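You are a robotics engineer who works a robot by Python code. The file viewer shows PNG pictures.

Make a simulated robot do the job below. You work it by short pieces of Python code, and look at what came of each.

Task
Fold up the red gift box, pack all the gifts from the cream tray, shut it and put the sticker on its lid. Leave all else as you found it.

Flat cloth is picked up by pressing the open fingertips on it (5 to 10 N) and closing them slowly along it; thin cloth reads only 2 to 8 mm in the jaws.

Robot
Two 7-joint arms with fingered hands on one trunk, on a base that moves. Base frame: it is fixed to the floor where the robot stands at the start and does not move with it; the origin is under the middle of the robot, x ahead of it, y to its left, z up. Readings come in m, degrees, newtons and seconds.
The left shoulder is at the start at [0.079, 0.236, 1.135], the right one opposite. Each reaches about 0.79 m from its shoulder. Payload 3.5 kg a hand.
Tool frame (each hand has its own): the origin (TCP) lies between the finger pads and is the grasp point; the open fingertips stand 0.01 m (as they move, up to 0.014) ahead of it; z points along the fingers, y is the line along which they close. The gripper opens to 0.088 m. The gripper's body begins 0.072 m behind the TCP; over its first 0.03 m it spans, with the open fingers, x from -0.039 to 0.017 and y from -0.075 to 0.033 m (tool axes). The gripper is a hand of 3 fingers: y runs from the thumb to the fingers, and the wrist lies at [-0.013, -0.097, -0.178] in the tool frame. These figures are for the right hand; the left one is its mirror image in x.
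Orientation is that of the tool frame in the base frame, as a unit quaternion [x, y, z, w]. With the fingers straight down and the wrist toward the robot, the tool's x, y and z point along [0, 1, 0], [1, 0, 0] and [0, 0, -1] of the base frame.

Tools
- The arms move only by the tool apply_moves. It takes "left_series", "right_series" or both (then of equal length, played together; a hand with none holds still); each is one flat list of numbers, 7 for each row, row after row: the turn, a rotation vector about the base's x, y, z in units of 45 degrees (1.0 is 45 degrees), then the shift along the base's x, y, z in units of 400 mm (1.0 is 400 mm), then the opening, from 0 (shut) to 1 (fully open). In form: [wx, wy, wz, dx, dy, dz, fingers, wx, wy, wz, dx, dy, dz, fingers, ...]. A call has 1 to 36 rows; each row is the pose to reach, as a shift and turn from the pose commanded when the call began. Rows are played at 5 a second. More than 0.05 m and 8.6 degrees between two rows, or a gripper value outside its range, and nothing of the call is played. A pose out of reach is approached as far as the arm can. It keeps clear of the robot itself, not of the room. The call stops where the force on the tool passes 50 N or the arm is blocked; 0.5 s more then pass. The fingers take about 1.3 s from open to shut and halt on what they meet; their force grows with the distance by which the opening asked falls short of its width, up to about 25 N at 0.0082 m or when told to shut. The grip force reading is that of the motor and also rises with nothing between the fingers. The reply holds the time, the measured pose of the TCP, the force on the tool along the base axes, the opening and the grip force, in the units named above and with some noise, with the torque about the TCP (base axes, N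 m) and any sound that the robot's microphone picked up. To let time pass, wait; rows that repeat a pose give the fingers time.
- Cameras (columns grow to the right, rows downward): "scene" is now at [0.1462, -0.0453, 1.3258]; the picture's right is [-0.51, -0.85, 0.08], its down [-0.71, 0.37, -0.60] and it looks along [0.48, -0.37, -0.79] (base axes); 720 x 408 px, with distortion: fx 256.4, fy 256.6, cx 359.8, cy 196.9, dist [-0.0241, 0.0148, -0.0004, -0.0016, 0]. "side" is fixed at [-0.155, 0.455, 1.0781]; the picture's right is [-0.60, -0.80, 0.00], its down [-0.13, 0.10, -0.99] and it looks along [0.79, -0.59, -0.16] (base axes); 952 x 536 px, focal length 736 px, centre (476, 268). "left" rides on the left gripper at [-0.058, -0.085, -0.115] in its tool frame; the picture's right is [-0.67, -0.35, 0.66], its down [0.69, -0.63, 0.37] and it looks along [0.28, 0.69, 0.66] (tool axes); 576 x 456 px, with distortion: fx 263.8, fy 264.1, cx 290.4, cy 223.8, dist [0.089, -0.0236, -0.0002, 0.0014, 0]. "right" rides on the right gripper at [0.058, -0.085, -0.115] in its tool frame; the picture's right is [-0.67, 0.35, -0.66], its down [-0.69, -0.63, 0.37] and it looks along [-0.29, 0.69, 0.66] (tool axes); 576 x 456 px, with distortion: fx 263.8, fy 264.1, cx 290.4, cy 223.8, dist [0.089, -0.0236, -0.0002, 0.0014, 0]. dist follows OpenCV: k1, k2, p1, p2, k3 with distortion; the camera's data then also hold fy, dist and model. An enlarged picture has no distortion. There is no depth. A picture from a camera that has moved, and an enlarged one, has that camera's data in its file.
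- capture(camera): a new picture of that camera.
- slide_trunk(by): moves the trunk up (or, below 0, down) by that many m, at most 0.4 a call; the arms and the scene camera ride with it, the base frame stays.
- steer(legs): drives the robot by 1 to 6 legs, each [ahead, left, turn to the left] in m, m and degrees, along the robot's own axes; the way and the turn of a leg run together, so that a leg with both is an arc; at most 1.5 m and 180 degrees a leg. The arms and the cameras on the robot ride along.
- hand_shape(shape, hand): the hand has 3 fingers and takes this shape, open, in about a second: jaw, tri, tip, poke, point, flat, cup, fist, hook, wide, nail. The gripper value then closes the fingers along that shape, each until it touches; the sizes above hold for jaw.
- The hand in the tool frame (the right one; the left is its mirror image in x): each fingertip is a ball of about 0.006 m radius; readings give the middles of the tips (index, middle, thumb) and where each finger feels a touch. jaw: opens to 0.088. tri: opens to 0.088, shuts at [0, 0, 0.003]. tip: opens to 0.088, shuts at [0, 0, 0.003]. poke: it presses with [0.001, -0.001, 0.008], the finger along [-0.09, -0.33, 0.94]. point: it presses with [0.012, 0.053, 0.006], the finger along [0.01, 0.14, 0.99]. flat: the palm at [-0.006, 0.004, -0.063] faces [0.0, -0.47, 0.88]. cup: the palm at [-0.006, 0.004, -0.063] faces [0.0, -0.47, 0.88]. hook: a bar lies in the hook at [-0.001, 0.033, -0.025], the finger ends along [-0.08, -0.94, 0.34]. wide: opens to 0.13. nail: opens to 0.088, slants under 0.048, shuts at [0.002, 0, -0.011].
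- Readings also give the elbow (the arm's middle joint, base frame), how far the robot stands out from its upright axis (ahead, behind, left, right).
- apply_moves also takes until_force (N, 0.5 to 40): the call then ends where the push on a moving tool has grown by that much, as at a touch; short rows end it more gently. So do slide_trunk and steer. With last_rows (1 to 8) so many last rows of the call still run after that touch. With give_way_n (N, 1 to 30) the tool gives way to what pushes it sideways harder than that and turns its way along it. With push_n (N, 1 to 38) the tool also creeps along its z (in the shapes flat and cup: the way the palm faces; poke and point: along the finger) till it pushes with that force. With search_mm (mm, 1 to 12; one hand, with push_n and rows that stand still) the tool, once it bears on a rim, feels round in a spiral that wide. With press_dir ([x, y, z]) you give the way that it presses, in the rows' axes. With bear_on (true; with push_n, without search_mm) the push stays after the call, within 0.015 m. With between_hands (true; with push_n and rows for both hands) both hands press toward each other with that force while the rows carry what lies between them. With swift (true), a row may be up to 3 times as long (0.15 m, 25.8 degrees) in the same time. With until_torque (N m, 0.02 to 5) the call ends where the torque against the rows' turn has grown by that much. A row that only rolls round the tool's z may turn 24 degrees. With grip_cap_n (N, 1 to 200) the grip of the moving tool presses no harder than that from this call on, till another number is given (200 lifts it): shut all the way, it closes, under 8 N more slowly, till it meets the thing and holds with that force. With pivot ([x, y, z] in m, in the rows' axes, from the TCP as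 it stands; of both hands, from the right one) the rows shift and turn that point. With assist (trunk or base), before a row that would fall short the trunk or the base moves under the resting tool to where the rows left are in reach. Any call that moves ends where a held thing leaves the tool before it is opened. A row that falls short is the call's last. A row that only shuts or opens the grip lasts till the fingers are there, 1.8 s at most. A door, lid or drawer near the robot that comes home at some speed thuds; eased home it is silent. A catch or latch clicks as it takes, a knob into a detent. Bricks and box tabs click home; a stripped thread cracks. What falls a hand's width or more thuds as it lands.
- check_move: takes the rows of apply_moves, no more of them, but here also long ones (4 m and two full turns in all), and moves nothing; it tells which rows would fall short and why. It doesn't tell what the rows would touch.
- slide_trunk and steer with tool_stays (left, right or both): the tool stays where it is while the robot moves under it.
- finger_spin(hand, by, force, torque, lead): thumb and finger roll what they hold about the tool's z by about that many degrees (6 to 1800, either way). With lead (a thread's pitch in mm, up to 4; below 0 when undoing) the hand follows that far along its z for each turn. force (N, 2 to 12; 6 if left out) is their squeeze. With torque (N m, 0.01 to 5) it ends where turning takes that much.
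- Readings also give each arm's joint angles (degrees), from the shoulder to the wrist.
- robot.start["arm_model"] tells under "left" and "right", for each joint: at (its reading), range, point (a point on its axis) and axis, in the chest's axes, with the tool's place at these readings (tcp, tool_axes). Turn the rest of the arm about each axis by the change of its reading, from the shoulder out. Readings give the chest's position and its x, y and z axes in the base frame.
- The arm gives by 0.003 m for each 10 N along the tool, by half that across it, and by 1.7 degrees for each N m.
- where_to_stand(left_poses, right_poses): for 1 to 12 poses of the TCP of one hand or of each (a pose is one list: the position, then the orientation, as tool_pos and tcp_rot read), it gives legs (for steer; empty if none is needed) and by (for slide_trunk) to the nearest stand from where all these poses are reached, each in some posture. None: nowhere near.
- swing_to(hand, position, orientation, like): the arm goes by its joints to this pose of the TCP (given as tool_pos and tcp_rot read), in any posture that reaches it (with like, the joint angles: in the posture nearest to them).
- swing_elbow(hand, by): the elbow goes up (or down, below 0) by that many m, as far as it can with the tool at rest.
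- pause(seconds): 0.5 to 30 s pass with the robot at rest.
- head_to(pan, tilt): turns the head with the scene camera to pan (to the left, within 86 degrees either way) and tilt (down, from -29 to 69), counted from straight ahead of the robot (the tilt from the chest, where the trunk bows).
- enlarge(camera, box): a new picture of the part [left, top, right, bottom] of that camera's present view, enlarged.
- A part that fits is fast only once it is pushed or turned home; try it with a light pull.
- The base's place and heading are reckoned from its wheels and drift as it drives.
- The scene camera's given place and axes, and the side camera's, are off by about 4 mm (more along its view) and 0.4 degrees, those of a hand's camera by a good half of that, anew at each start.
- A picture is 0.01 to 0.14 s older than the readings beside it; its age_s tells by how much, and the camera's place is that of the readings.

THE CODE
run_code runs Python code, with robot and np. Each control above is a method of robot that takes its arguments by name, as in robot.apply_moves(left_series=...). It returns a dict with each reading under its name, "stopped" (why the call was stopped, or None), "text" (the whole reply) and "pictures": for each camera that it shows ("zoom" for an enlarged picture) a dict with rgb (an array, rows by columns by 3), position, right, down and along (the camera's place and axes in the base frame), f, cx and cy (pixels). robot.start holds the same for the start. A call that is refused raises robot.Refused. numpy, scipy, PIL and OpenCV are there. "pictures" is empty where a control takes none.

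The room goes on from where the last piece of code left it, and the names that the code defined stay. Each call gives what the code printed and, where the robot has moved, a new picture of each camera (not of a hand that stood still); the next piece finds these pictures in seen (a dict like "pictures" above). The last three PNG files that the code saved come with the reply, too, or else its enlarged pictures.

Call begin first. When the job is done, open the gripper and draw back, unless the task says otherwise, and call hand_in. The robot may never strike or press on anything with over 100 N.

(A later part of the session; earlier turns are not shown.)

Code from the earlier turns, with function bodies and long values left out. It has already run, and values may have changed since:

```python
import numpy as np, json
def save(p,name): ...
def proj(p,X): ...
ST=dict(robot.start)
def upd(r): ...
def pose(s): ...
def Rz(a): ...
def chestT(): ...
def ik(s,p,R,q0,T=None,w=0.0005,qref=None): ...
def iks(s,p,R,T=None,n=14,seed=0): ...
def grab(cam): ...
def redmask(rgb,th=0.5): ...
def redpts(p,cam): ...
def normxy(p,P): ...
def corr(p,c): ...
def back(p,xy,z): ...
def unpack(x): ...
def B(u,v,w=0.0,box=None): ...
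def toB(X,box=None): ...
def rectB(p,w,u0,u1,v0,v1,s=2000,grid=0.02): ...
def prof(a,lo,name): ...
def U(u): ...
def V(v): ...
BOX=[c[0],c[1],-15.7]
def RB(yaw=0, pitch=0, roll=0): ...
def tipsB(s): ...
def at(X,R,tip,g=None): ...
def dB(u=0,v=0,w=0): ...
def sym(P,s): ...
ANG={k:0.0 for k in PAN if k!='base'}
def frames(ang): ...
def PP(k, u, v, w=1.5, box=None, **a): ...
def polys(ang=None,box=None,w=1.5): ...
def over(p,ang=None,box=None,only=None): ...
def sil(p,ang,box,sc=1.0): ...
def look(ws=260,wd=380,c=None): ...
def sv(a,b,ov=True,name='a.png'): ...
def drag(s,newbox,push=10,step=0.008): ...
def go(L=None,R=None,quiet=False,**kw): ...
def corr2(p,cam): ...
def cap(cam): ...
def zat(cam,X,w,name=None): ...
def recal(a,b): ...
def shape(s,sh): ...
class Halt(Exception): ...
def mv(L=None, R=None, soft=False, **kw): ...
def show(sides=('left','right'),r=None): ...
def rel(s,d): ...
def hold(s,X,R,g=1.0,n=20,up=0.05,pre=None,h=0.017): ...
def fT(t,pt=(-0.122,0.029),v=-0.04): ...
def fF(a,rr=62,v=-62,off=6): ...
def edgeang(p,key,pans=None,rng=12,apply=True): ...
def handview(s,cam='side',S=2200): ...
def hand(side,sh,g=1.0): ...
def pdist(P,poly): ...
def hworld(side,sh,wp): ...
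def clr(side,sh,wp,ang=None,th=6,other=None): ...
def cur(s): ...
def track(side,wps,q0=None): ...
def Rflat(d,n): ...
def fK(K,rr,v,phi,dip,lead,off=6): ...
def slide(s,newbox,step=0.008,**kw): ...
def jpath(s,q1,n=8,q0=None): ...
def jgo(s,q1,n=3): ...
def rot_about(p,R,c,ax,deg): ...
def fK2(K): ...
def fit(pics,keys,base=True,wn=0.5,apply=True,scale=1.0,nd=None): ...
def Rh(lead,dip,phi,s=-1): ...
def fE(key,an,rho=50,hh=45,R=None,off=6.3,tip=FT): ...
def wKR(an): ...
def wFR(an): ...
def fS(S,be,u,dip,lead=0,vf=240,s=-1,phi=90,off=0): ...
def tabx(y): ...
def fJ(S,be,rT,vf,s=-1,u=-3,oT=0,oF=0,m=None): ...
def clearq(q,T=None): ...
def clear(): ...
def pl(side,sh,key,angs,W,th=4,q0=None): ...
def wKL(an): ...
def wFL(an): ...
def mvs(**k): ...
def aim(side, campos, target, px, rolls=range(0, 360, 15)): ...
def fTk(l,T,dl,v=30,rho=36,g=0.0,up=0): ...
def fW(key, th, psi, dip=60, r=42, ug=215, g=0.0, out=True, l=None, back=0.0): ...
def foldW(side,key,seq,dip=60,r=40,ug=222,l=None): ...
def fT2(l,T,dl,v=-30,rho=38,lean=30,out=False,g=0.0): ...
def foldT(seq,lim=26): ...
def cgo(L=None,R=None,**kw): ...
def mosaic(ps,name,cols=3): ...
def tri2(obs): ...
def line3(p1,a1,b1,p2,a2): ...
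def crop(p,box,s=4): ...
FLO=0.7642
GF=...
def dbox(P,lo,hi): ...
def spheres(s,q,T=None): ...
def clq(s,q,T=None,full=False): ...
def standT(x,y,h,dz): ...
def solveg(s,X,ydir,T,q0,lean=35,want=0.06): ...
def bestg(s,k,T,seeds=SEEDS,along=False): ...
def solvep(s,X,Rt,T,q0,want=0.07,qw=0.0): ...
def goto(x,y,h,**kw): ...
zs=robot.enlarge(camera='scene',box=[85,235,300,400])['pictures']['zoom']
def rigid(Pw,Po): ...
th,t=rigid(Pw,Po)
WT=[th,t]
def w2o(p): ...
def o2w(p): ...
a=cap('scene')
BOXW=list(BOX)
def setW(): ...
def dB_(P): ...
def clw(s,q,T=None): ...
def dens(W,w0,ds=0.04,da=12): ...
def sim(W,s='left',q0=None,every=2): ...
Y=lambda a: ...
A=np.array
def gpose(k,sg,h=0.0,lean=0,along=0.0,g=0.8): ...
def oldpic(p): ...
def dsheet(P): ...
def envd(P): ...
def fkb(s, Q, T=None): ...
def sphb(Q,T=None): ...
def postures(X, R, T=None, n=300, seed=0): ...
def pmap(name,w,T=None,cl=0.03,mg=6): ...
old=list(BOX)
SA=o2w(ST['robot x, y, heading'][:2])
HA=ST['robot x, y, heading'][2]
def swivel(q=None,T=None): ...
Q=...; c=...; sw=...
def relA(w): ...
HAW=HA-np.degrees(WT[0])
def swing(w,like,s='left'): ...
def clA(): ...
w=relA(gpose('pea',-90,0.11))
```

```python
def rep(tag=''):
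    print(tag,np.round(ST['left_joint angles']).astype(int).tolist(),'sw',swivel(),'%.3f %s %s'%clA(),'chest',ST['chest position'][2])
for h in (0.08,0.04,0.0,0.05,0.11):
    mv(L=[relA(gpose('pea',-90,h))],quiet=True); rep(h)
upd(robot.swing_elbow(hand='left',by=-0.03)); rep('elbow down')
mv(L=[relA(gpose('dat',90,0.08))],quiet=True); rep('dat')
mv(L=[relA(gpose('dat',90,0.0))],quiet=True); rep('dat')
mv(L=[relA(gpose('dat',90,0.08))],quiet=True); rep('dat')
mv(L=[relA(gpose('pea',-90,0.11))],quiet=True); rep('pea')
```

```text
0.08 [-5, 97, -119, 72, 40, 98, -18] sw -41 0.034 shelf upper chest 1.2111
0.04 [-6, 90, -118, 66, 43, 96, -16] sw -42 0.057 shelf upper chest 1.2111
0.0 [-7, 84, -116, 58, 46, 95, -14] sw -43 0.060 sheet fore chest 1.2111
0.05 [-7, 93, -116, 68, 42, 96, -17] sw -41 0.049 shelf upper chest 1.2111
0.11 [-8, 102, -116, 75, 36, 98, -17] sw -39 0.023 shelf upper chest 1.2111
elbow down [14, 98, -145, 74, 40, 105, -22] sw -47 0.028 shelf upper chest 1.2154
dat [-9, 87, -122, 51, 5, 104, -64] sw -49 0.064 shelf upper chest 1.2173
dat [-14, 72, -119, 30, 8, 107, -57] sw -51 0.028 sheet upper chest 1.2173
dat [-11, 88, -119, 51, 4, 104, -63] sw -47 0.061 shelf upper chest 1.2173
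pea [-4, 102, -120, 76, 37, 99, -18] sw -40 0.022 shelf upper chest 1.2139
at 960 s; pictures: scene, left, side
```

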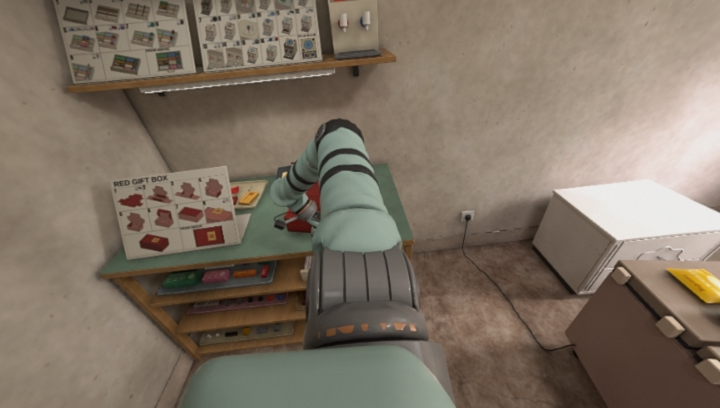

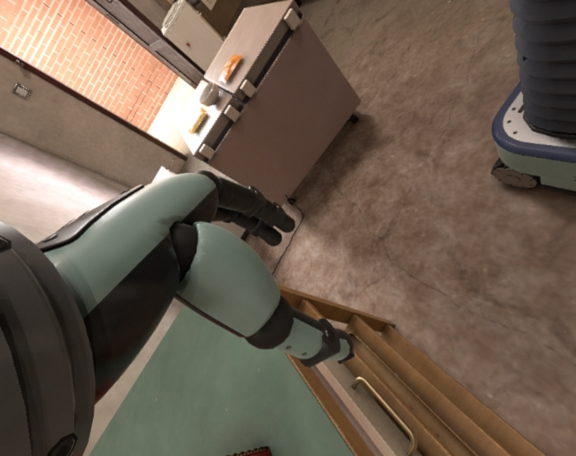

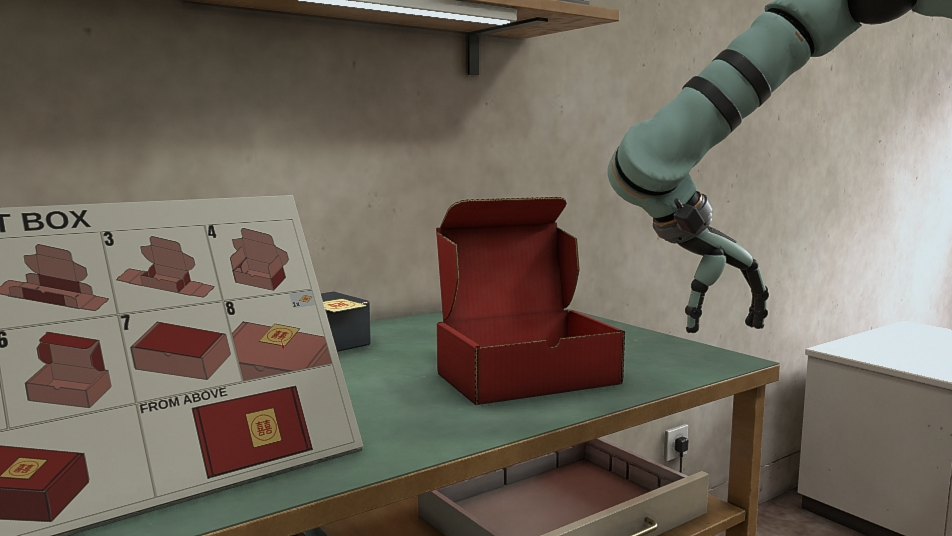

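```python
import cv2
from scipy.ndimage import map_coordinates, gaussian_filter
from scipy.optimize import minimize
def gray(p,s): return gaussian_filter(p['rgb'].astype(float).mean(2),s)
def projN(p,X):
    d=X-np.array(p['position']); z=d@np.array(p['along']); x=d@np.array(p['right'])/z; y=d@np.array(p['down'])/z
    if p.get('dist') is not None and np.any(p['dist']):
        k1,k2,p1,p2,k3=p['dist']; r2=x*x+y*y; f=1+k1*r2+k2*r2**2+k3*r2**3
        x,y=x*f+2*p1*x*y+p2*(r2+2*x*x),y*f+p1*(r2+2*y*y)+2*p2*x*y
    return np.c_[p['f']*x+p['cx'],p.get('fy',p['f'])*y+p['cy']]
def samp(p,G,X):
    uv=projN(p,X); return map_coordinates(G,[uv[:,1],uv[:,0]],order=1,mode='nearest')
def ncc(x,y): x=x-x.mean(); y=y-y.mean(); return x@y/np.sqrt((x@x)*(y@y)+1e-9)
sd=cap('side'); zc=corr2(zs,'scene')
print(projN(sd,A([[0.6,0.2,0.9]])),proj(sd,A([0.6,0.2,0.9])),projN(a,A([[0.6,0.2,0.9]])),proj(a,A([0.6,0.2,0.9])))
yy,zz_=np.meshgrid(np.arange(0.125,0.30,0.002),np.arange(0.83,1.0,0.002)); yy=yy.ravel(); zz_=zz_.ravel()
def planeX(pr,y,z): return np.c_[pr[0]+pr[1]*(z-0.9)+pr[2]*(y-0.2),y,z]
G1=gray(sd,1.2); G2=gray(zc,1.2)
def f_(pr):
    X=planeX(pr,yy,zz_); return -ncc(samp(sd,G1,X),samp(zc,G2,w2o(X)+A([0,pr[3],0])))
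o=min((minimize(f_,[x0,0.575,0.0,0.0],method='Nelder-Mead',options=dict(initial_simplex=A([x0,0.575,0,0])+np.vstack([np.zeros(4),np.diag([0.004,0.03,0.03,0.003])]),xatol=1e-4,fatol=1e-4)) for x0 in (0.595,0.603,0.611)),key=lambda o:o.fun)
print(o.x,o.fun); PLN=o.x
ys,zs_=np.meshgrid(np.arange(0.13,0.50,0.003),np.arange(0.85,1.005,0.003))
SX=planeX(PLN,ys.ravel(),zs_.ravel()); SI={s:samp(zc,gray(zc,s),w2o(SX)) for s in (2.0,8.0)}
def reg(p=None,apply=True):
    p=cap('scene') if p is None else p
    c0=A([0.6,0.3]); best=None
    def X_(v):
        X=w2o(SX); c=w2o(c0); cs,sn=np.cos(v[2]),np.sin(v[2]); X[:,:2]=(X[:,:2]-c)@A([[cs,sn],[-sn,cs]])+c+v[:2]; return X
    v=np.zeros(3)
    for sr,sp,st in ((8.0,2.5,0.012),(2.0,0.5,0.003)):
        G=gray(p,sp); o=minimize(lambda v:-ncc(SI[sr],samp(p,G,X_(v))),v,method='Nelder-Mead',options=dict(initial_simplex=v+np.vstack([np.zeros(3),np.diag([st,st,st*2])]),xatol=1e-4,fatol=1e-4)); v=o.x
    print('reg ncc %.2f shift mm'%-o.fun,np.round(v[:2]*1000,1),'rot %.2f'%np.degrees(v[2]))
    if apply and -o.fun>0.7:
        c=w2o(c0)+v[:2]; th=WT[0]+v[2]; cs,sn=np.cos(th),np.sin(th); WT[0]=th; WT[1]=c-A([[cs,-sn],[sn,cs]])@c0; setW()
        print('robot in world',np.round(o2w(ST['robot x, y, heading'][:2]),4),round(ST['robot x, y, heading'][2]-np.degrees(WT[0]),2))
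    return -o.fun
reg(a,apply=False)
a2=cap('scene'); reg(a2)
save(over(a2),'a.png')
```

```text
[[238.2078 321.6667]] [[238.2078 321.6667]] [[294.2295 320.5804]] [[294.2295 320.5804]]
[ 0.59    0.5706 -0.0322 -0.007 ] -0.9755847250655862
reg ncc 0.93 shift mm [1.2 1.4] rot 0.01
reg ncc 0.96 shift mm [ 1.2 -1. ] rot -0.26
robot in world [-0.3163 -0.3166] -91.63
at 960 s; pictures: a.png
```

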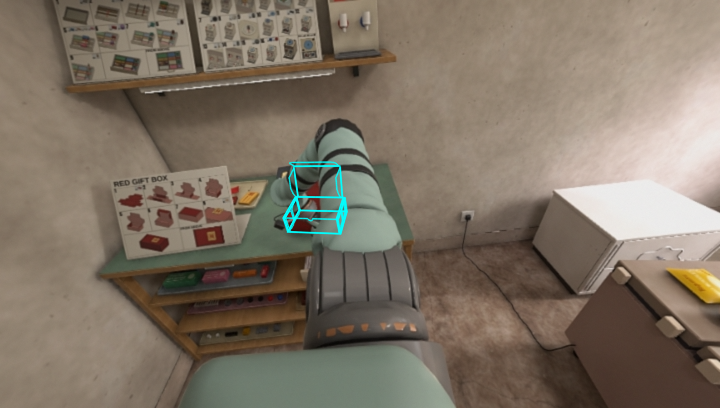

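```python
o=minimize(lambda v:f_(np.r_[v,-0.002]),[0.597,0.575,-0.025],method='Nelder-Mead',options=dict(initial_simplex=A([0.597,0.575,-0.025])+np.vstack([np.zeros(3),np.diag([0.003,0.02,0.02])]),xatol=1e-4,fatol=1e-4)) if False else None
WTn=[WT[0],WT[1].copy()]; WT[0],WT[1]=th,t   # transform at the time of the reference picture
o=minimize(lambda v:f_(np.r_[v,-0.002]),[0.597,0.575,-0.025],method='Nelder-Mead',options=dict(initial_simplex=A([0.597,0.575,-0.025])+np.vstack([np.zeros(3),np.diag([0.003,0.02,0.02])]),xatol=1e-4,fatol=1e-4))
print(o.x,o.fun); PLN=o.x
SX=planeX(PLN,ys.ravel(),zs_.ravel()); SI={s:samp(zc,gray(zc,s),w2o(SX)) for s in (2.0,8.0)}
reg(a,apply=False)
WT[0],WT[1]=WTn; reg(a2)
def gotoW(x,y,h=None,**kw):
    g=w2o([x,y]); return goto(g[0],g[1],(HAW if h is None else h)+np.degrees(WT[0]),**kw)
p,R=pose('left')[:2]
mv(L=[(p,RB(-90),0.4)],quiet=True)
up=B(-0.055,0.1042,0.12); d=up-pose('left')[0]; x,y,h=ST['robot x, y, heading']
goto(x+d[0]-0.10,y+d[1],HAW+np.degrees(WT[0])); goto(x+d[0]-0.015,y+d[1],HAW+np.degrees(WT[0]))
reg()
print(tipsB('left'),clw('left',A(ST['left_joint angles'])))
c=cap('left'); save(over(c),'a.png')
```

```text
[ 0.5925  0.5972 -0.039 ] -0.8992501609584387
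reg ncc 0.93 shift mm [0.9 1.1] rot -0.02
reg ncc 0.96 shift mm [1.5 1. ] rot 0.09
robot in world [-0.3187 -0.3162] -91.72
None [-0.1734, -0.1204, -93.5] None
None [-0.0828, -0.1233, -93.4] None
reg ncc 0.97 shift mm [ 0.3 -2.6] rot -0.21
robot in world [-0.0842 -0.1365] -91.21
[[-69.7  76.8 121.5]
 [-55.7  75.7 121.2]
 [-64.9 124.  121.8]] (np.float64(0.044142113287034566), 'lid', 'palm')
at 965 s; pictures: scene, right, left, side, a.png
```

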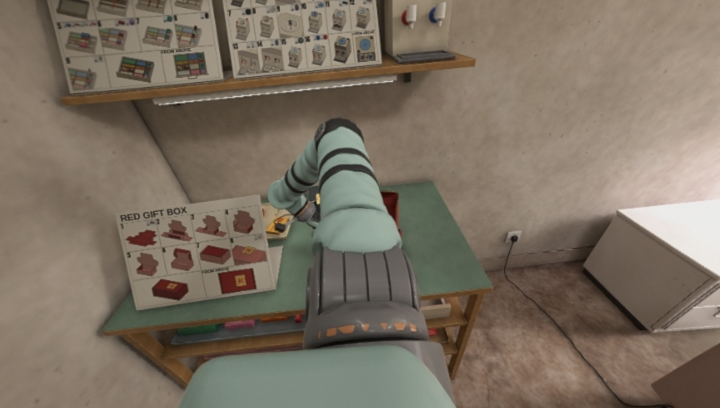

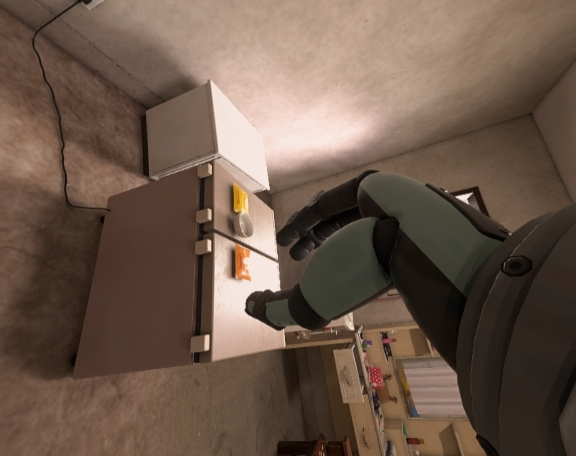

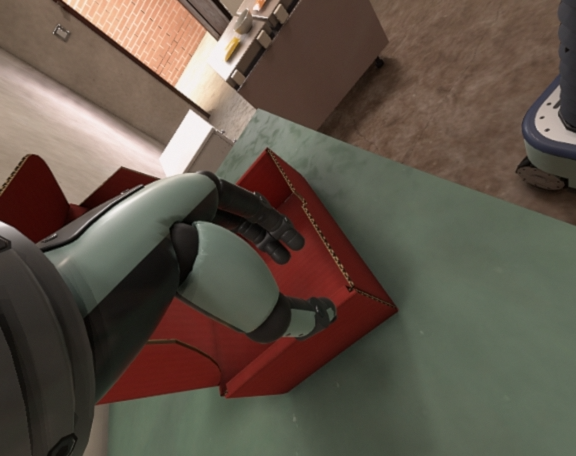

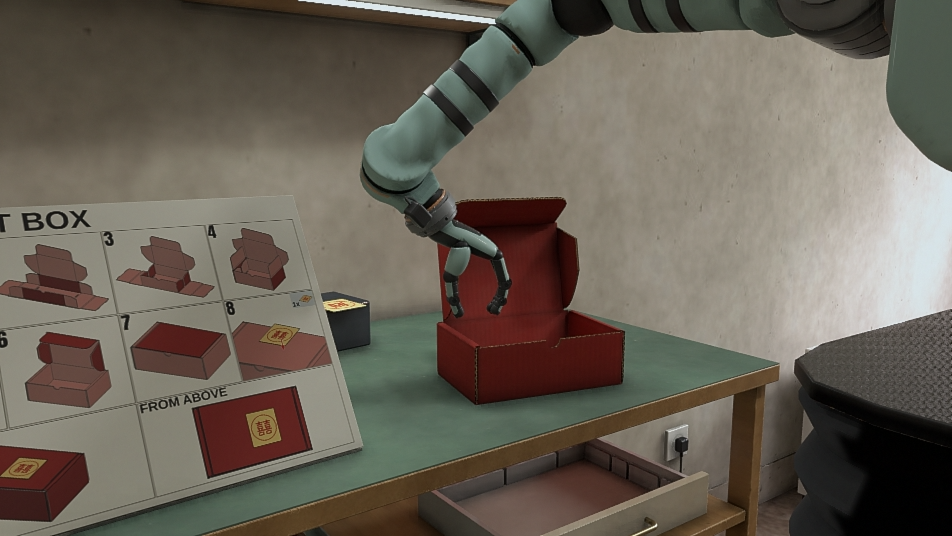

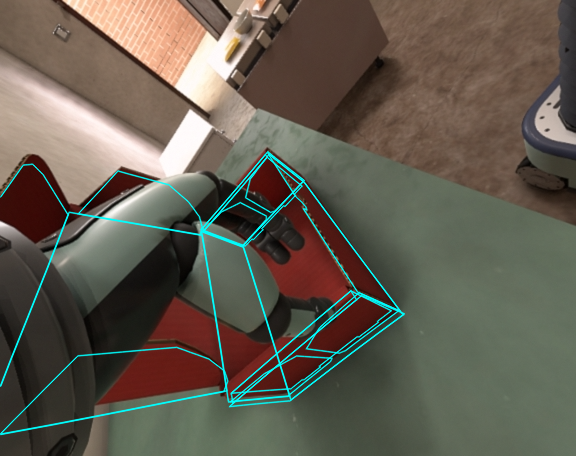

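```python
d=dB(0,-0.004,0) if False else Rz(BOX[2]).apply([0.0,-0.004,0]); BOX[0]+=d[0]; BOX[1]+=d[1]
g1=(B(-0.042,0.1042,0.054),RB(-90),0.4)
cgo(L=[(B(-0.045,0.1042,0.105),RB(-90),0.4),g1])
mv(L=[(g1[0],g1[1],0.0)],minrows=5,hold=2,grip_cap_n=22)
tg=w2o([0.60,-0.37]); hd=-3+np.degrees(WT[0])
slide('left',[(BOX[0]+tg[0])/2,(BOX[1]+tg[1])/2,(BOX[2]+hd)/2]); rep()
slide('left',[tg[0],tg[1],hd]); rep()
p,R=pose('left')[:2]
mv(L=[(p,R,0.35)],minrows=3,hold=1,quiet=True)
cgo(L=[(p+[-0.005,0,0.05],R,0.35),(p+[-0.04,0.05,0.08],R,0.35),(p+[-0.02,0.15,0.08],Y(-111),0.35)]); rep()
```

```text
L tips [[-47, 81, 52], [-33, 80, 52], [-42, 128, 53]] F [0.1 0.  0.2] op 0.0361 gf 0.1 q [-6, 88, -118, 61, 47, 96, -10] clr 0.07
  > left_touch: [[-0.0057, 0.0074, 0.002], [0.0103, 0.0082, 0.0033], [-0.0008, -0.0021, 0.0005]]
L tips [[-48, 93, 52], [-32, 94, 51], [-43, 110, 53]] F [ 0.8 -0.2  1.5] op 0.0114 gf 22.0 q [-6, 89, -118, 61, 47, 96, -10] clr 0.08
  > left_touch: [[-0.0066, 0.0066, 0.0019], [0.0092, 0.0072, 0.0019], [-0.001, -0.0023, 0.0003]]
L tips [[-49, 96, 52], [-35, 94, 52], [-45, 111, 54]] F [-0.1  0.4  1. ] op 0.0113 gf 21.7 q [6, 98, -115, 75, 50, 77, 1] clr 0.16
 [6, 98, -115, 75, 50, 77, 1] sw -26 0.030 disp fing chest 1.2141
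  > left_touch: [[-0.0051, 0.0071, 0.0021], [0.009, 0.0064, 0.0025], [-0.0012, -0.0018, 0.0004]]
L tips [[-47, 94, 53], [-33, 94, 53], [-43, 110, 54]] F [ 1.1 -1.2 -0.3] op 0.0111 gf 21.7 q [17, 103, -110, 83, 55, 56, 12] clr 0.24
 [17, 103, -110, 83, 55, 56, 12] sw -9 0.023 shelf upper chest 1.2139
L tips [[-85, 233, 130], [-72, 229, 130], [-68, 273, 131]] F [ 0.2 -0.7 -0.6] op 0.0278 gf 0.1 q [10, 107, -130, 84, 37, 92, -18] clr 0.12
 [10, 107, -130, 84, 37, 92, -18] sw -34 0.016 shelf upper chest 1.2139
at 983 s; pictures: scene, left, side
```

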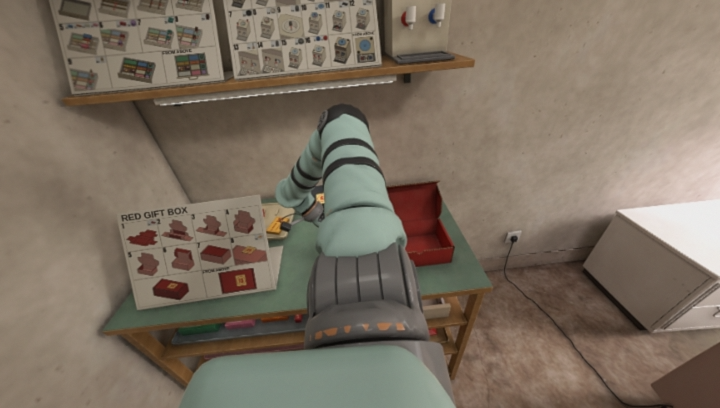

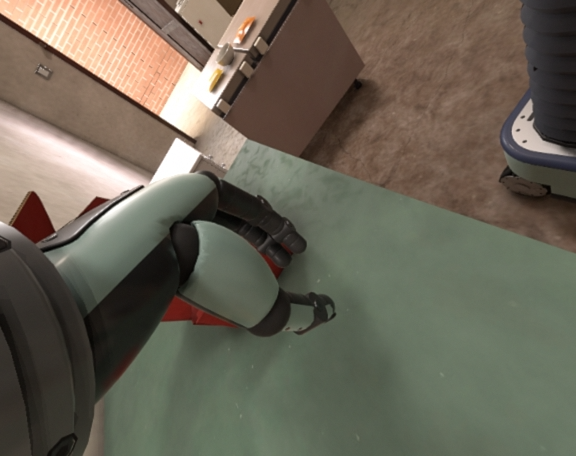

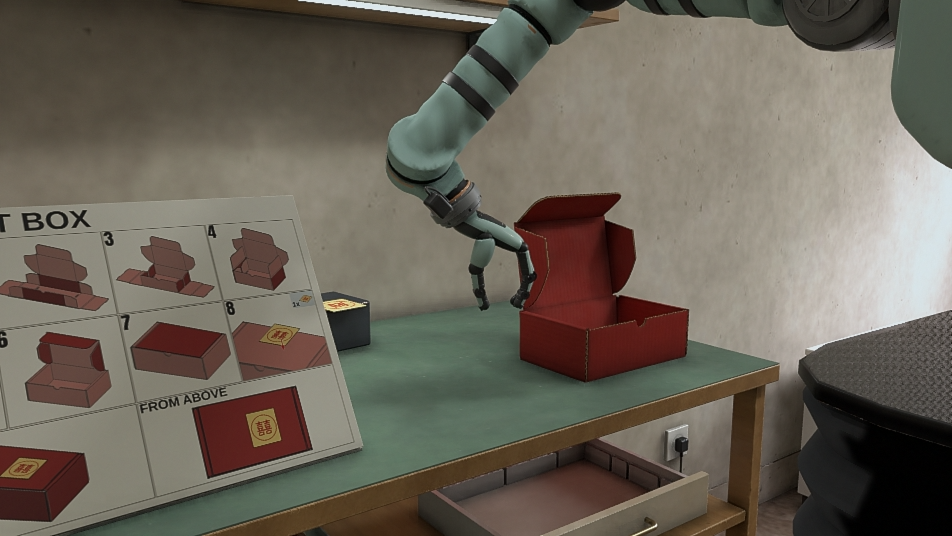

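```python
def fitW(keys=()):
    sd=cap('side'); b_=o2w(BOX[:2]); BOX[:]=[b_[0],b_[1],BOX[2]-np.degrees(WT[0])]
    fit([sd],[],base=True); fit([sd],list(keys),base=True,scale=0.5); BOXW[:]=list(BOX); im=over(sd); setW(); return im
im=fitW(); save(im,'a.png')
def sweep(path,q=None):
    q=A(ST['left_joint angles']) if q is None else q
    x,y,h=ST['robot x, y, heading']; pc,Rc=chestT(); p0=o2w([x,y]); out=[]
    for p1 in path:
        worst=(9,)
        for t_ in np.linspace(0,1,12):
            d=w2o(p0+(A(p1)-p0)*t_)-[x,y]; c=clw('left',q,(pc+np.r_[d,0],Rc))
            if c[0]<worst[0]: worst=c
        out.append('%s %.3f %s %s'%((np.round(p1,2),)+worst)); p0=A(p1)
    print(out); return out
mv(L=[relA(gpose('pea',-90,0.095,g=0.85))],quiet=True); rep()
PIN=[(0.02,-0.22),(0.14,-0.15),(0.165,0.0),(SA[0],SA[1])]
sweep(PIN)
```

```text
box [ 0.605 -0.365 -0.8  ] {}
box [ 0.605  -0.3652 -0.8   ] {}
 [-6, 99, -119, 73, 39, 100, -19] sw -42 0.030 shelf upper chest 1.2091
['[ 0.02 -0.22] 0.052 lid fing', '[ 0.14 -0.15] 0.052 lid fing', '[0.16 0.  ] 0.041 shelf upper', '[0.18 0.09] 0.030 shelf upper']
at 984 s; pictures: scene, left, side, a.png
```

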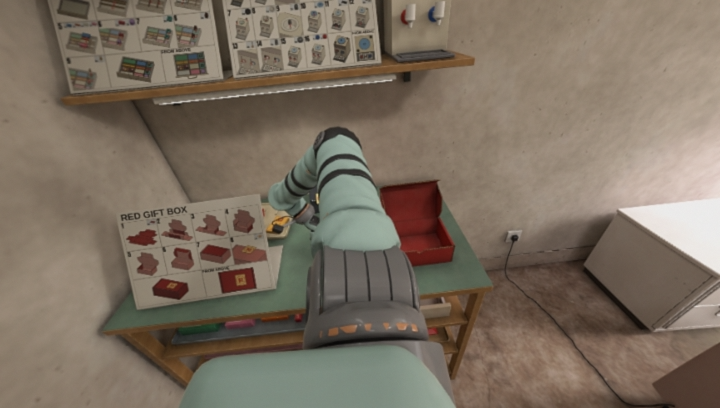

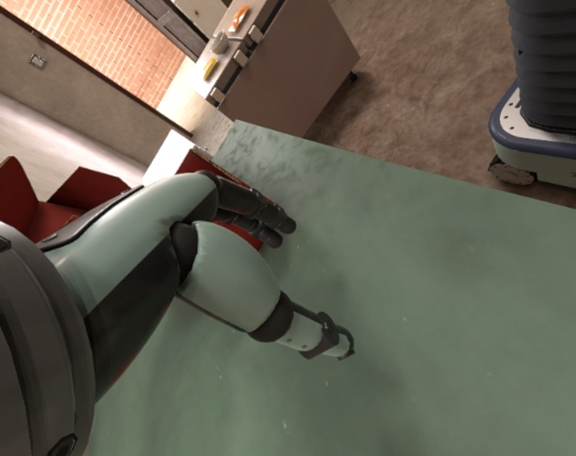

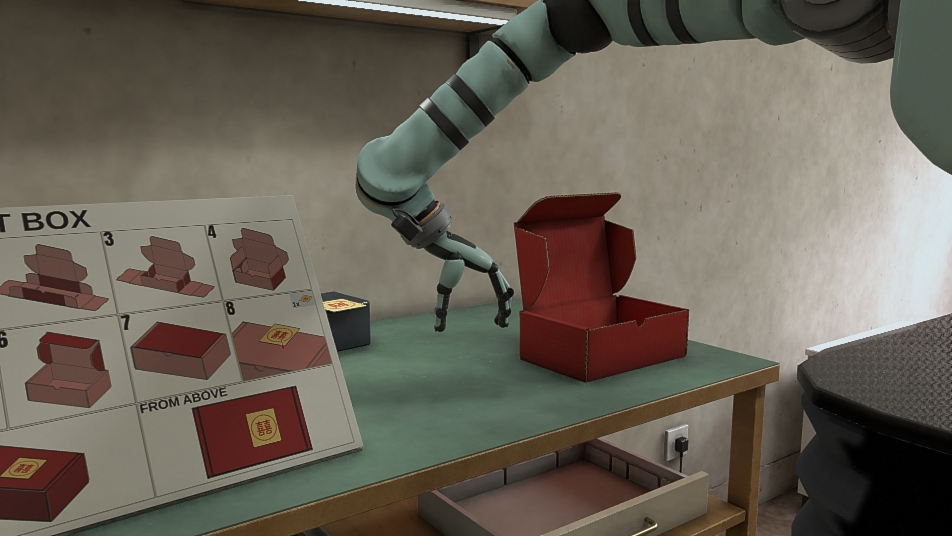

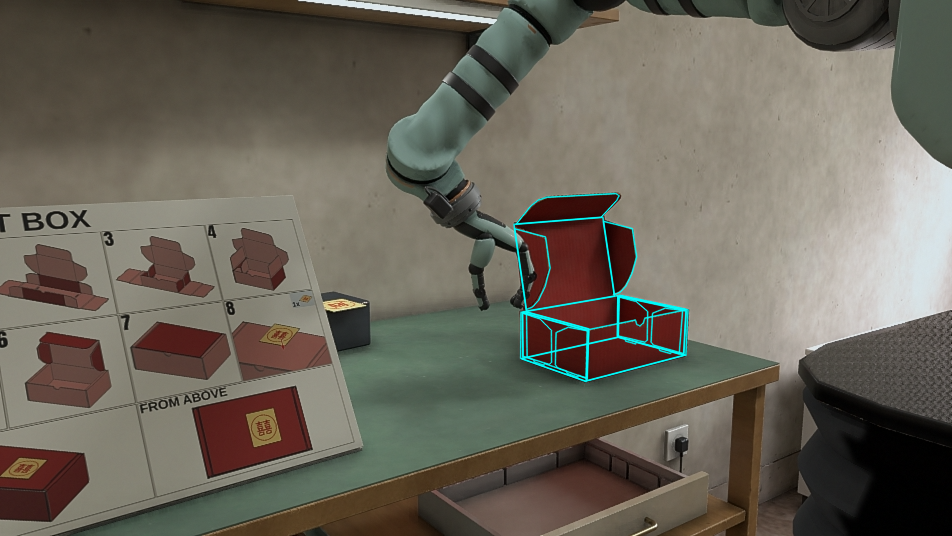

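```python
def drive_in():
    gotoW(0.02,-0.17); gotoW(0.135,-0.15); reg()
    gotoW(0.165,0.01); reg()
    gotoW(SA[0]+0.003,SA[1]); reg()
sweep([(0.02,-0.17),(0.135,-0.15),(0.165,0.01),(SA[0],SA[1])])
drive_in()
print(clw('left',A(ST['left_joint angles'])),np.round(o2w(ST['left_tool_pos']),3))
def gcorn(k):
    G=GF[k]; e=Rz(G['a']); return A([np.r_[G['c'],FLO+G['H']]+e.apply([sx*G['L']/2,sy*G['W']/2,0]) for sx,sy in ((-1,-1),(-1,1),(1,1),(1,-1))])
def overG(p,keys=None):
    im=np.ascontiguousarray(p['rgb']).copy()
    for k in (keys or GF):
        X=gcorn(k)
        if k=='env': X[:2,2]+=0.0105
        if ((X-A(p['position']))@A(p['along'])).min()<0.02: continue
        cv2.polylines(im,[np.round(projN(p,X)*8).astype(np.int32)],True,(0,255,255),1,cv2.LINE_AA,3)
    return im
c=cap('left'); save(overG(c),'a.png')
```

```text
['[ 0.02 -0.17] 0.062 sheet fore', '[ 0.14 -0.15] 0.068 shelf upper', '[0.16 0.01] 0.041 shelf upper', '[0.18 0.09] 0.030 shelf upper']
None [0.0211, -0.1645, -93.9] None
None [0.1411, -0.1444, -93.9] None
reg ncc 0.95 shift mm [ 0.2 -1.8] rot -0.14
robot in world [ 0.1411 -0.1483] -91.57
None [0.1684, 0.016, -93.8] None
reg ncc 0.98 shift mm [ 0.3 -0.3] rot -0.12
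robot in world [0.1621 0.0124] -91.35
None [0.1899, 0.0929, -94.3] None
reg ncc 0.86 shift mm [ 0.3 -0.6] rot -0.10
robot in world [0.1804 0.0899] -91.74
(np.float64(0.025256647460788775), 'shelf', 'upper') [0.826 0.142 0.868]
at 991 s; pictures: scene, right, left, side, a.png
```

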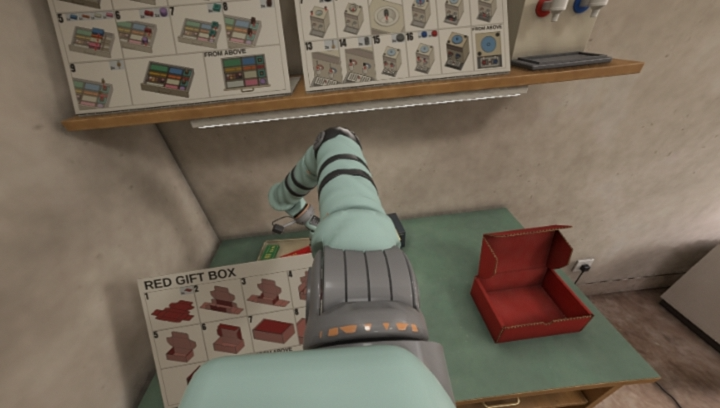

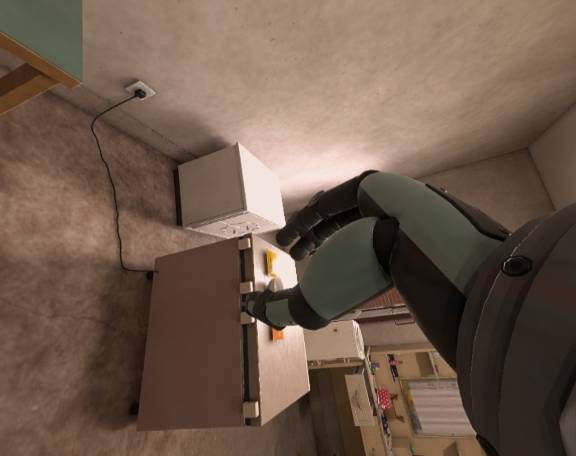

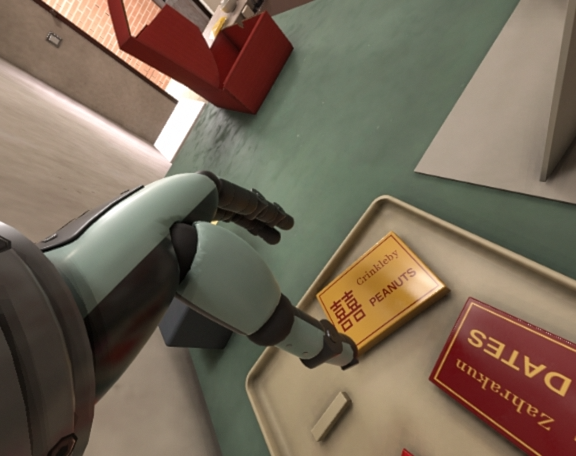

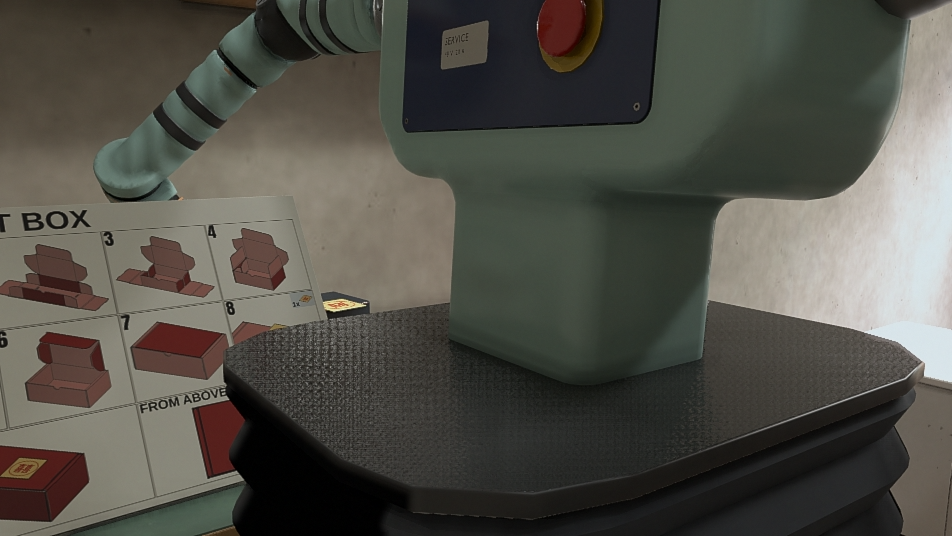

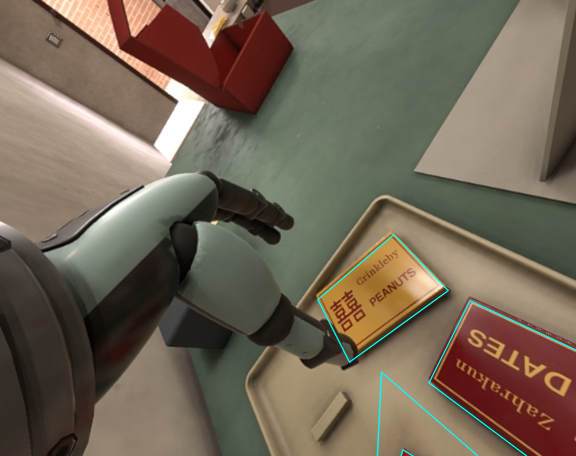

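```python
def now(tag=''):
    print(tag,np.round(ST['left_joint angles']).astype(int).tolist(),'sw',swivel(),'%.3f %s %s'%clw('left',A(ST['left_joint angles'])),'tcpW',np.round(o2w(ST['left_tool_pos']),4),'F',ST['left_wrist_force'],'op',ST['left_opening'],'gf',ST['left_finger_force'])
def safe(W,lim=0.015,**kw):
    D=dens(W,tuple(pose('left')[:2])+(0,),0.03,10); tr=track('left',D)
    worst=min((clw('left',A(t[0],float)) for t in tr),key=lambda c:c[0])
    if worst[0]<lim or max(t[1] for t in tr)>0.02: print('predicted',worst,max(t[1] for t in tr),tr[-1]); raise Halt('unsafe')
    return cgo(L=W,quiet=True,**kw)
safe([gpose('pea',-90,0.03,g=0.77)]); now()
c=cap('left'); save(overG(c,['pea']),'a.png')
r=mv(L=[gpose('pea',-90,0.0,g=0.77)],soft=True,until_force=4,step=0.005,quiet=True); now(r['stopped'])
print(np.round(o2w(A(ST['left_tool_pos'])+pose('left')[1].apply(A(ST['left_fingertips']))),4) if np.abs(A(ST['left_fingertips'])).max()<0.2 else ST['left_fingertips'])
```

```text
[-7, 88, -117, 64, 44, 96, -17] sw -43 0.064 shelf upper tcpW [0.8233 0.139  0.8033] F [-0.3, 1.1, 0.8] op 0.0677 gf 0.1
STOPPED: stopped in row 6 (left hand): the force on the tool changed by as much as was asked; the commanded p
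  > left_touch: [-, [0.0094, 0.0493, -0.0004], -]
L tips [[192, 471, 15], [205, 467, 15], [222, 545, 15]] F [0.4 1.6 1. ] op 0.0674 gf 0.0 q [-8, 83, -116, 59, 46, 95, -16] clr 0.08
stopped in row 6 (left hand): the force on the tool changed by as much as was asked; the commanded pose now lies on the row's line, as far along as the tool got [-8, 83, -116, 59, 46, 95, -16] sw -44 0.061 sheet fore tcpW [0.8213 0.1387 0.7779] F [0.5, 1.6, 1.0] op 0.0674 gf 0.0
[[0.8032 0.1027 0.7747]
 [0.8168 0.099  0.7747]
 [0.8348 0.1767 0.7746]]
at 995 s; pictures: scene, left, side, a.png
```

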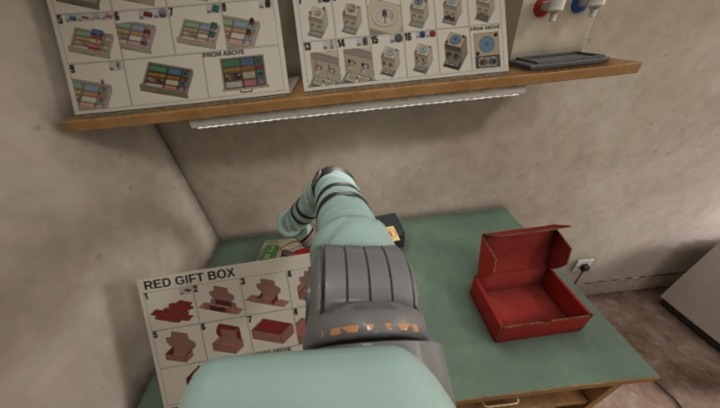

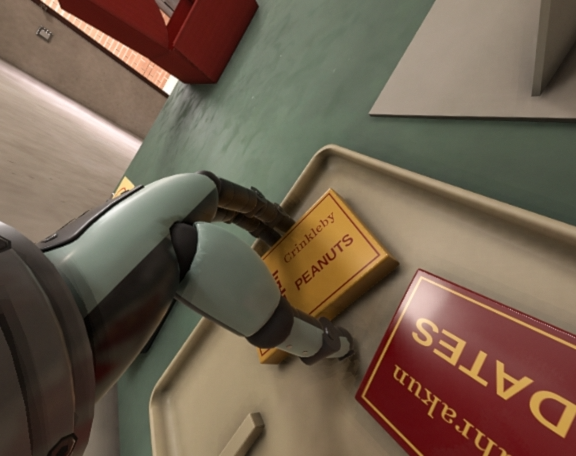

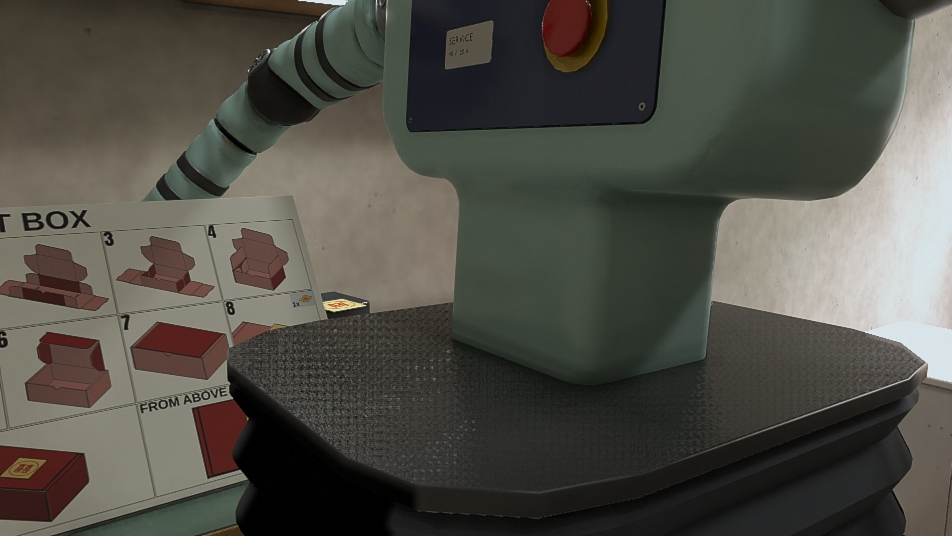

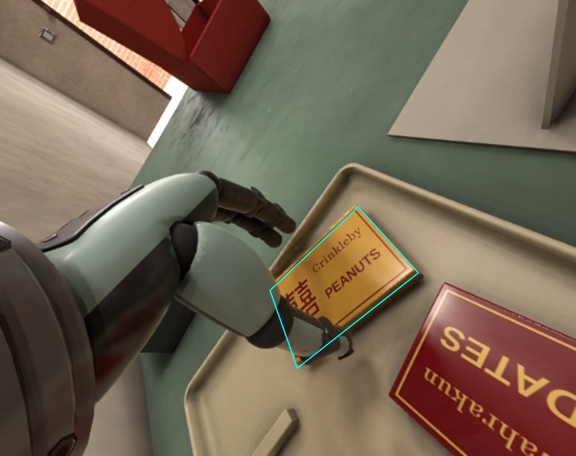

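```python
X,R,_=gpose('pea',-90,0.0); X=X+R.apply([0,-0.0015,0])
p=pose('left')[0]
mv(L=[(np.r_[X[:2],p[2]+0.001],R,0.72)],minrows=2,hold=1,quiet=True)
r=mv(L=[(X,R,0.72)],soft=True,until_force=4,step=0.002,quiet=True); now(r['stopped'])
p=pose('left')[0]
mv(L=[(p,R,0.0)],minrows=4,hold=2,grip_cap_n=14); now()
safe([(p+[0,0,0.03],R,0.0)],step=0.008); now()
c=cap('left')
print(ST.get('left_touch'))
```

```text
STOPPED: stopped in row 2 (left hand): the held thing left the tool; the commanded pose is now the measured o
  > left_touch: [-, [0.0095, 0.0482, -0.0019], -]
L tips [[195, 473, 12], [208, 468, 14], [223, 544, 13]] F [0.7 1.7 0.5] op 0.065 gf 0.1 q [-8, 83, -116, 59, 46, 95, -16] clr 0.08
Traceback (most recent call last):
  File "code160", line 4, in <module>
    r=mv(L=[(X,R,0.72)],soft=True,until_force=4,step=0.002,quiet=True); now(r['stopped'])
  File "code29", line 9, in mv
    raise Halt(r.get('stopped') or 'out of reach')
Halt: stopped in row 2 (left hand): the held thing left the tool; the commanded pose is now the measured one
at 997 s; pictures: scene, side
```

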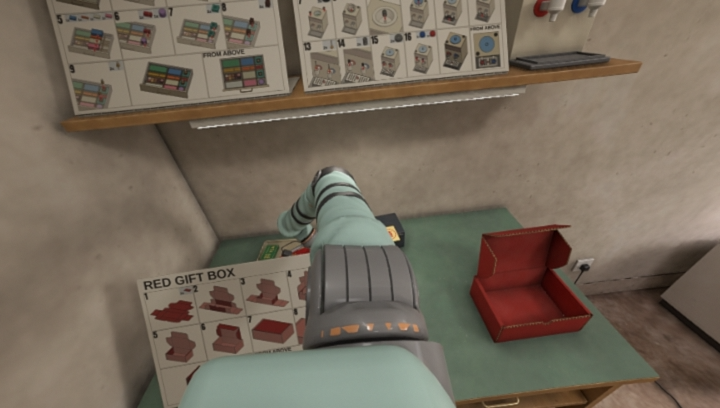

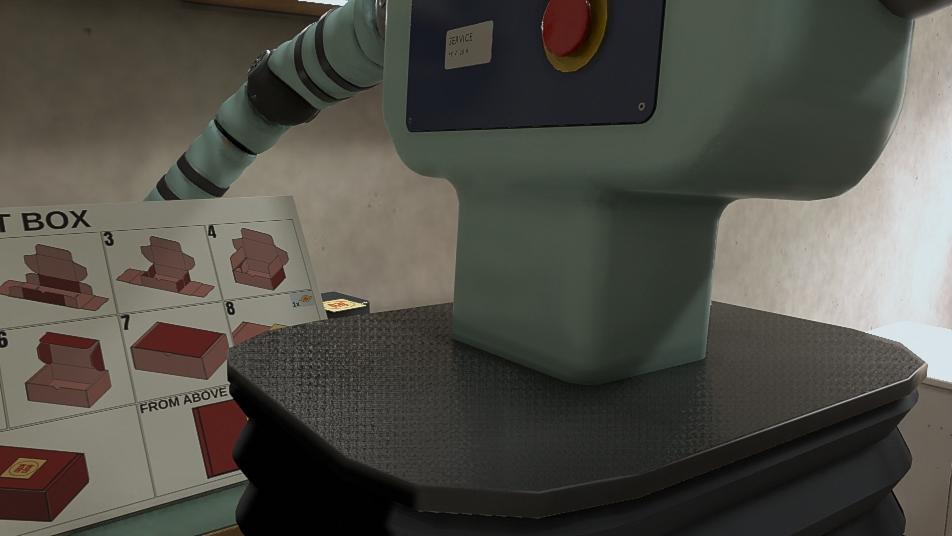

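```python
X2=X+R.apply([0,-0.001,0])
mvs(L=[(X2,R,0.70)],minrows=2,hold=1,quiet=True) if False else None
for i in range(3):
    try: mv(L=[(X2,R,0.70)],minrows=2,hold=1,quiet=True); break
    except Halt as e: print(e)
now()
mv(L=[(X2,R,0.0)],minrows=4,hold=2,grip_cap_n=14); now()
safe([(X2+[0,0,0.03],R,0.0)],step=0.008); now()
c=cap('left')
print(ST.get('left_touch'))
```

```text
[-8, 83, -116, 58, 46, 95, -16] sw -44 0.060 sheet fore tcpW [0.8237 0.1393 0.7765] F [-0.1, 0.0, 0.2] op 0.063 gf 0.0
  > left_touch: [[-0.0059, 0.0286, 0.0049], [0.0089, 0.0278, 0.0054], [0.0003, -0.03, 0.0036]]
L tips [[195, 482, 11], [210, 476, 12], [221, 542, 12]] F [ 1.6 -0.3  4.5] op 0.0523 gf 13.4 q [-9, 83, -116, 58, 46, 95, -16] clr 0.07
 [-9, 83, -116, 58, 46, 95, -16] sw -44 0.060 sheet fore tcpW [0.8219 0.141  0.7745] F [1.6, -0.4, 4.5] op 0.0523 gf 13.4
 [-8, 88, -116, 64, 44, 96, -17] sw -43 0.063 shelf upper tcpW [0.8235 0.1402 0.8053] F [0.6, 0.0, 0.3] op 0.0525 gf 14.2
[[-0.0051, 0.0269, 0.0039], [0.0091, 0.0269, 0.0022], [-0.0001, -0.0309, 0.0032]]
at 1001 s; pictures: scene, left, side
```

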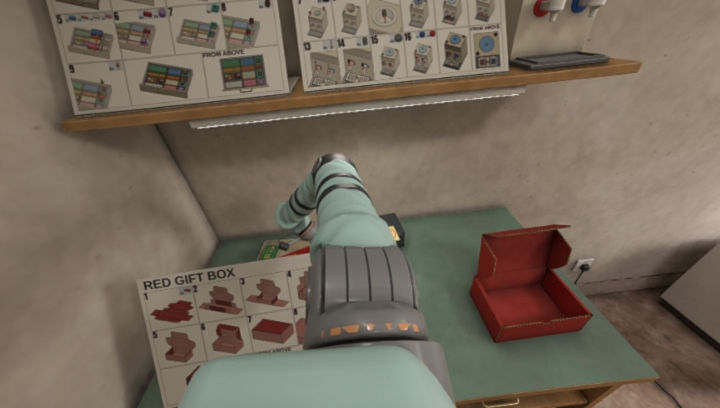

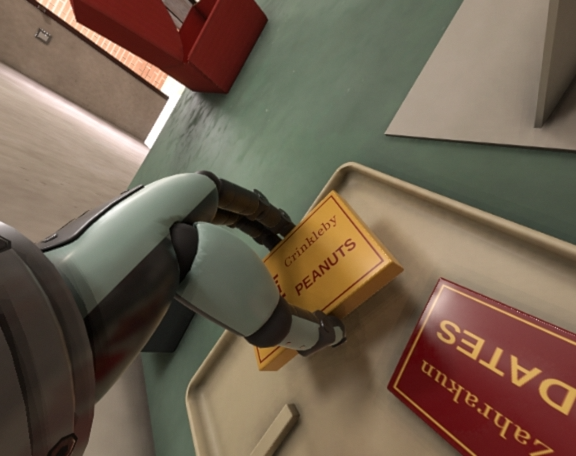

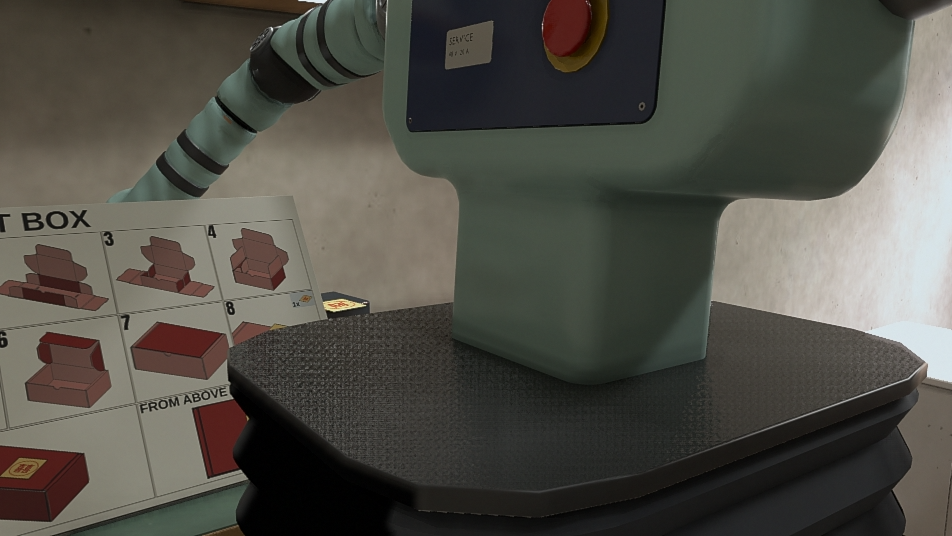

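```python
safe([gpose('pea',-90,0.095,g=0.0)]); now()
def drive_out():
    gotoW(0.165,0.01); gotoW(0.135,-0.15); gotoW(0.02,-0.17); gotoW(-0.12,-0.20); gotoW(-0.12,-0.36); reg()
print(sweep([(0.165,0.01),(0.135,-0.15),(0.02,-0.17),(-0.12,-0.20),(-0.12,-0.36)]))
drive_out(); now()
p,R=pose('left')[:2]
W=[(p+[0.0,0,0.02],RB(-60),0.0),(B(-0.04,0.04,0.125),RB(0),0.0),(B(0.004,0.04,0.11),RB(0),0.0),(B(0.004,0.04,0.014),RB(0),0.0)]
sim(W,every=3)
for h in (0.1,0.06,0.03,0.013): print(h,clr('left','jaw',(B(0.004,0.04,h),RB(0),0.72),ANG,th=20))
```

```text
[-9, 100, -115, 75, 38, 98, -19] sw -40 0.023 shelf upper tcpW [0.8217 0.1381 0.8695] F [1.1, 0.3, -0.2] op 0.0521 gf 14.4
['[0.16 0.01] 0.023 shelf upper', '[ 0.14 -0.15] 0.037 shelf upper', '[ 0.02 -0.17] 0.064 shelf upper', '[-0.12 -0.2 ] 0.085 sheet cam', '[-0.12 -0.36] 0.035 lid wrist']
['[0.16 0.01] 0.023 shelf upper', '[ 0.14 -0.15] 0.037 shelf upper', '[ 0.02 -0.17] 0.064 shelf upper', '[-0.12 -0.2 ] 0.085 sheet cam', '[-0.12 -0.36] 0.035 lid wrist']
None [0.171, 0.0136, -94.3] None
None [0.1293, -0.142, -93.7] None
None [0.0214, -0.1603, -94.6] None
None [-0.121, -0.187, -94.1] None
None [-0.1291, -0.3471, -94.4] None
reg ncc 0.97 shift mm [ 2.2 -0.6] rot -0.02
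robot in world [-0.1207 -0.3636] -91.83
 [-9, 100, -115, 75, 38, 98, -19] sw -40 0.039 lid wrist tcpW [ 0.5151 -0.3165  0.8696] F [0.1, -0.2, -0.2] op 0.052 gf 14.3
[ 0.51 -0.33  0.88] [-8, 105, -117, 90, 59, 90, -7]  0.070 lid palm elb [ 0.41 -0.4   1.26]
[ 0.52 -0.33  0.89] [-6, 111, -117, 102, 82, 76, 10]  0.067 lid fing elb [ 0.4  -0.41  1.29]
[ 0.55 -0.34  0.89] [-1, 116, -111, 108, 117, 50, 26]  0.038 lid fing elb [ 0.39 -0.42  1.32]
[ 0.58 -0.34  0.88] [1, 115, -108, 103, 131, 37, 33]  0.021 lid fing elb [ 0.39 -0.42  1.31]
[ 0.6  -0.34  0.87] [1, 112, -108, 96, 128, 34, 38]  0.013 lid fing elb [ 0.4  -0.42  1.29]
[ 0.6  -0.34  0.84] [1, 107, -108, 92, 132, 35, 36]  0.009 lid fing elb [ 0.4  -0.42  1.27]
[ 0.6  -0.34  0.81] [2, 101, -108, 88, 135, 36, 34]  0.013 lid fing elb [ 0.41 -0.42  1.24]
[ 0.6  -0.34  0.77] [2, 95, -108, 83, 137, 36, 34]  0.016 lid fing elb [ 0.41 -0.42  1.21]
0.1 lid:midM+20
0.06 K:midM+11,midD+13,midP+17 lid:midM+11,midP+13,midD+13
0.03 base:idxT+19,midT+19,thT+20 K:midP+9,midM+9,midD+12 lid:midP+13,midM+13
0.013 base:idxT+2,midT+2,thT+3 K:midP+8,midM+9,midD+11 TABLE:idxT+4
at 1012 s; pictures: scene, right, left, side
```

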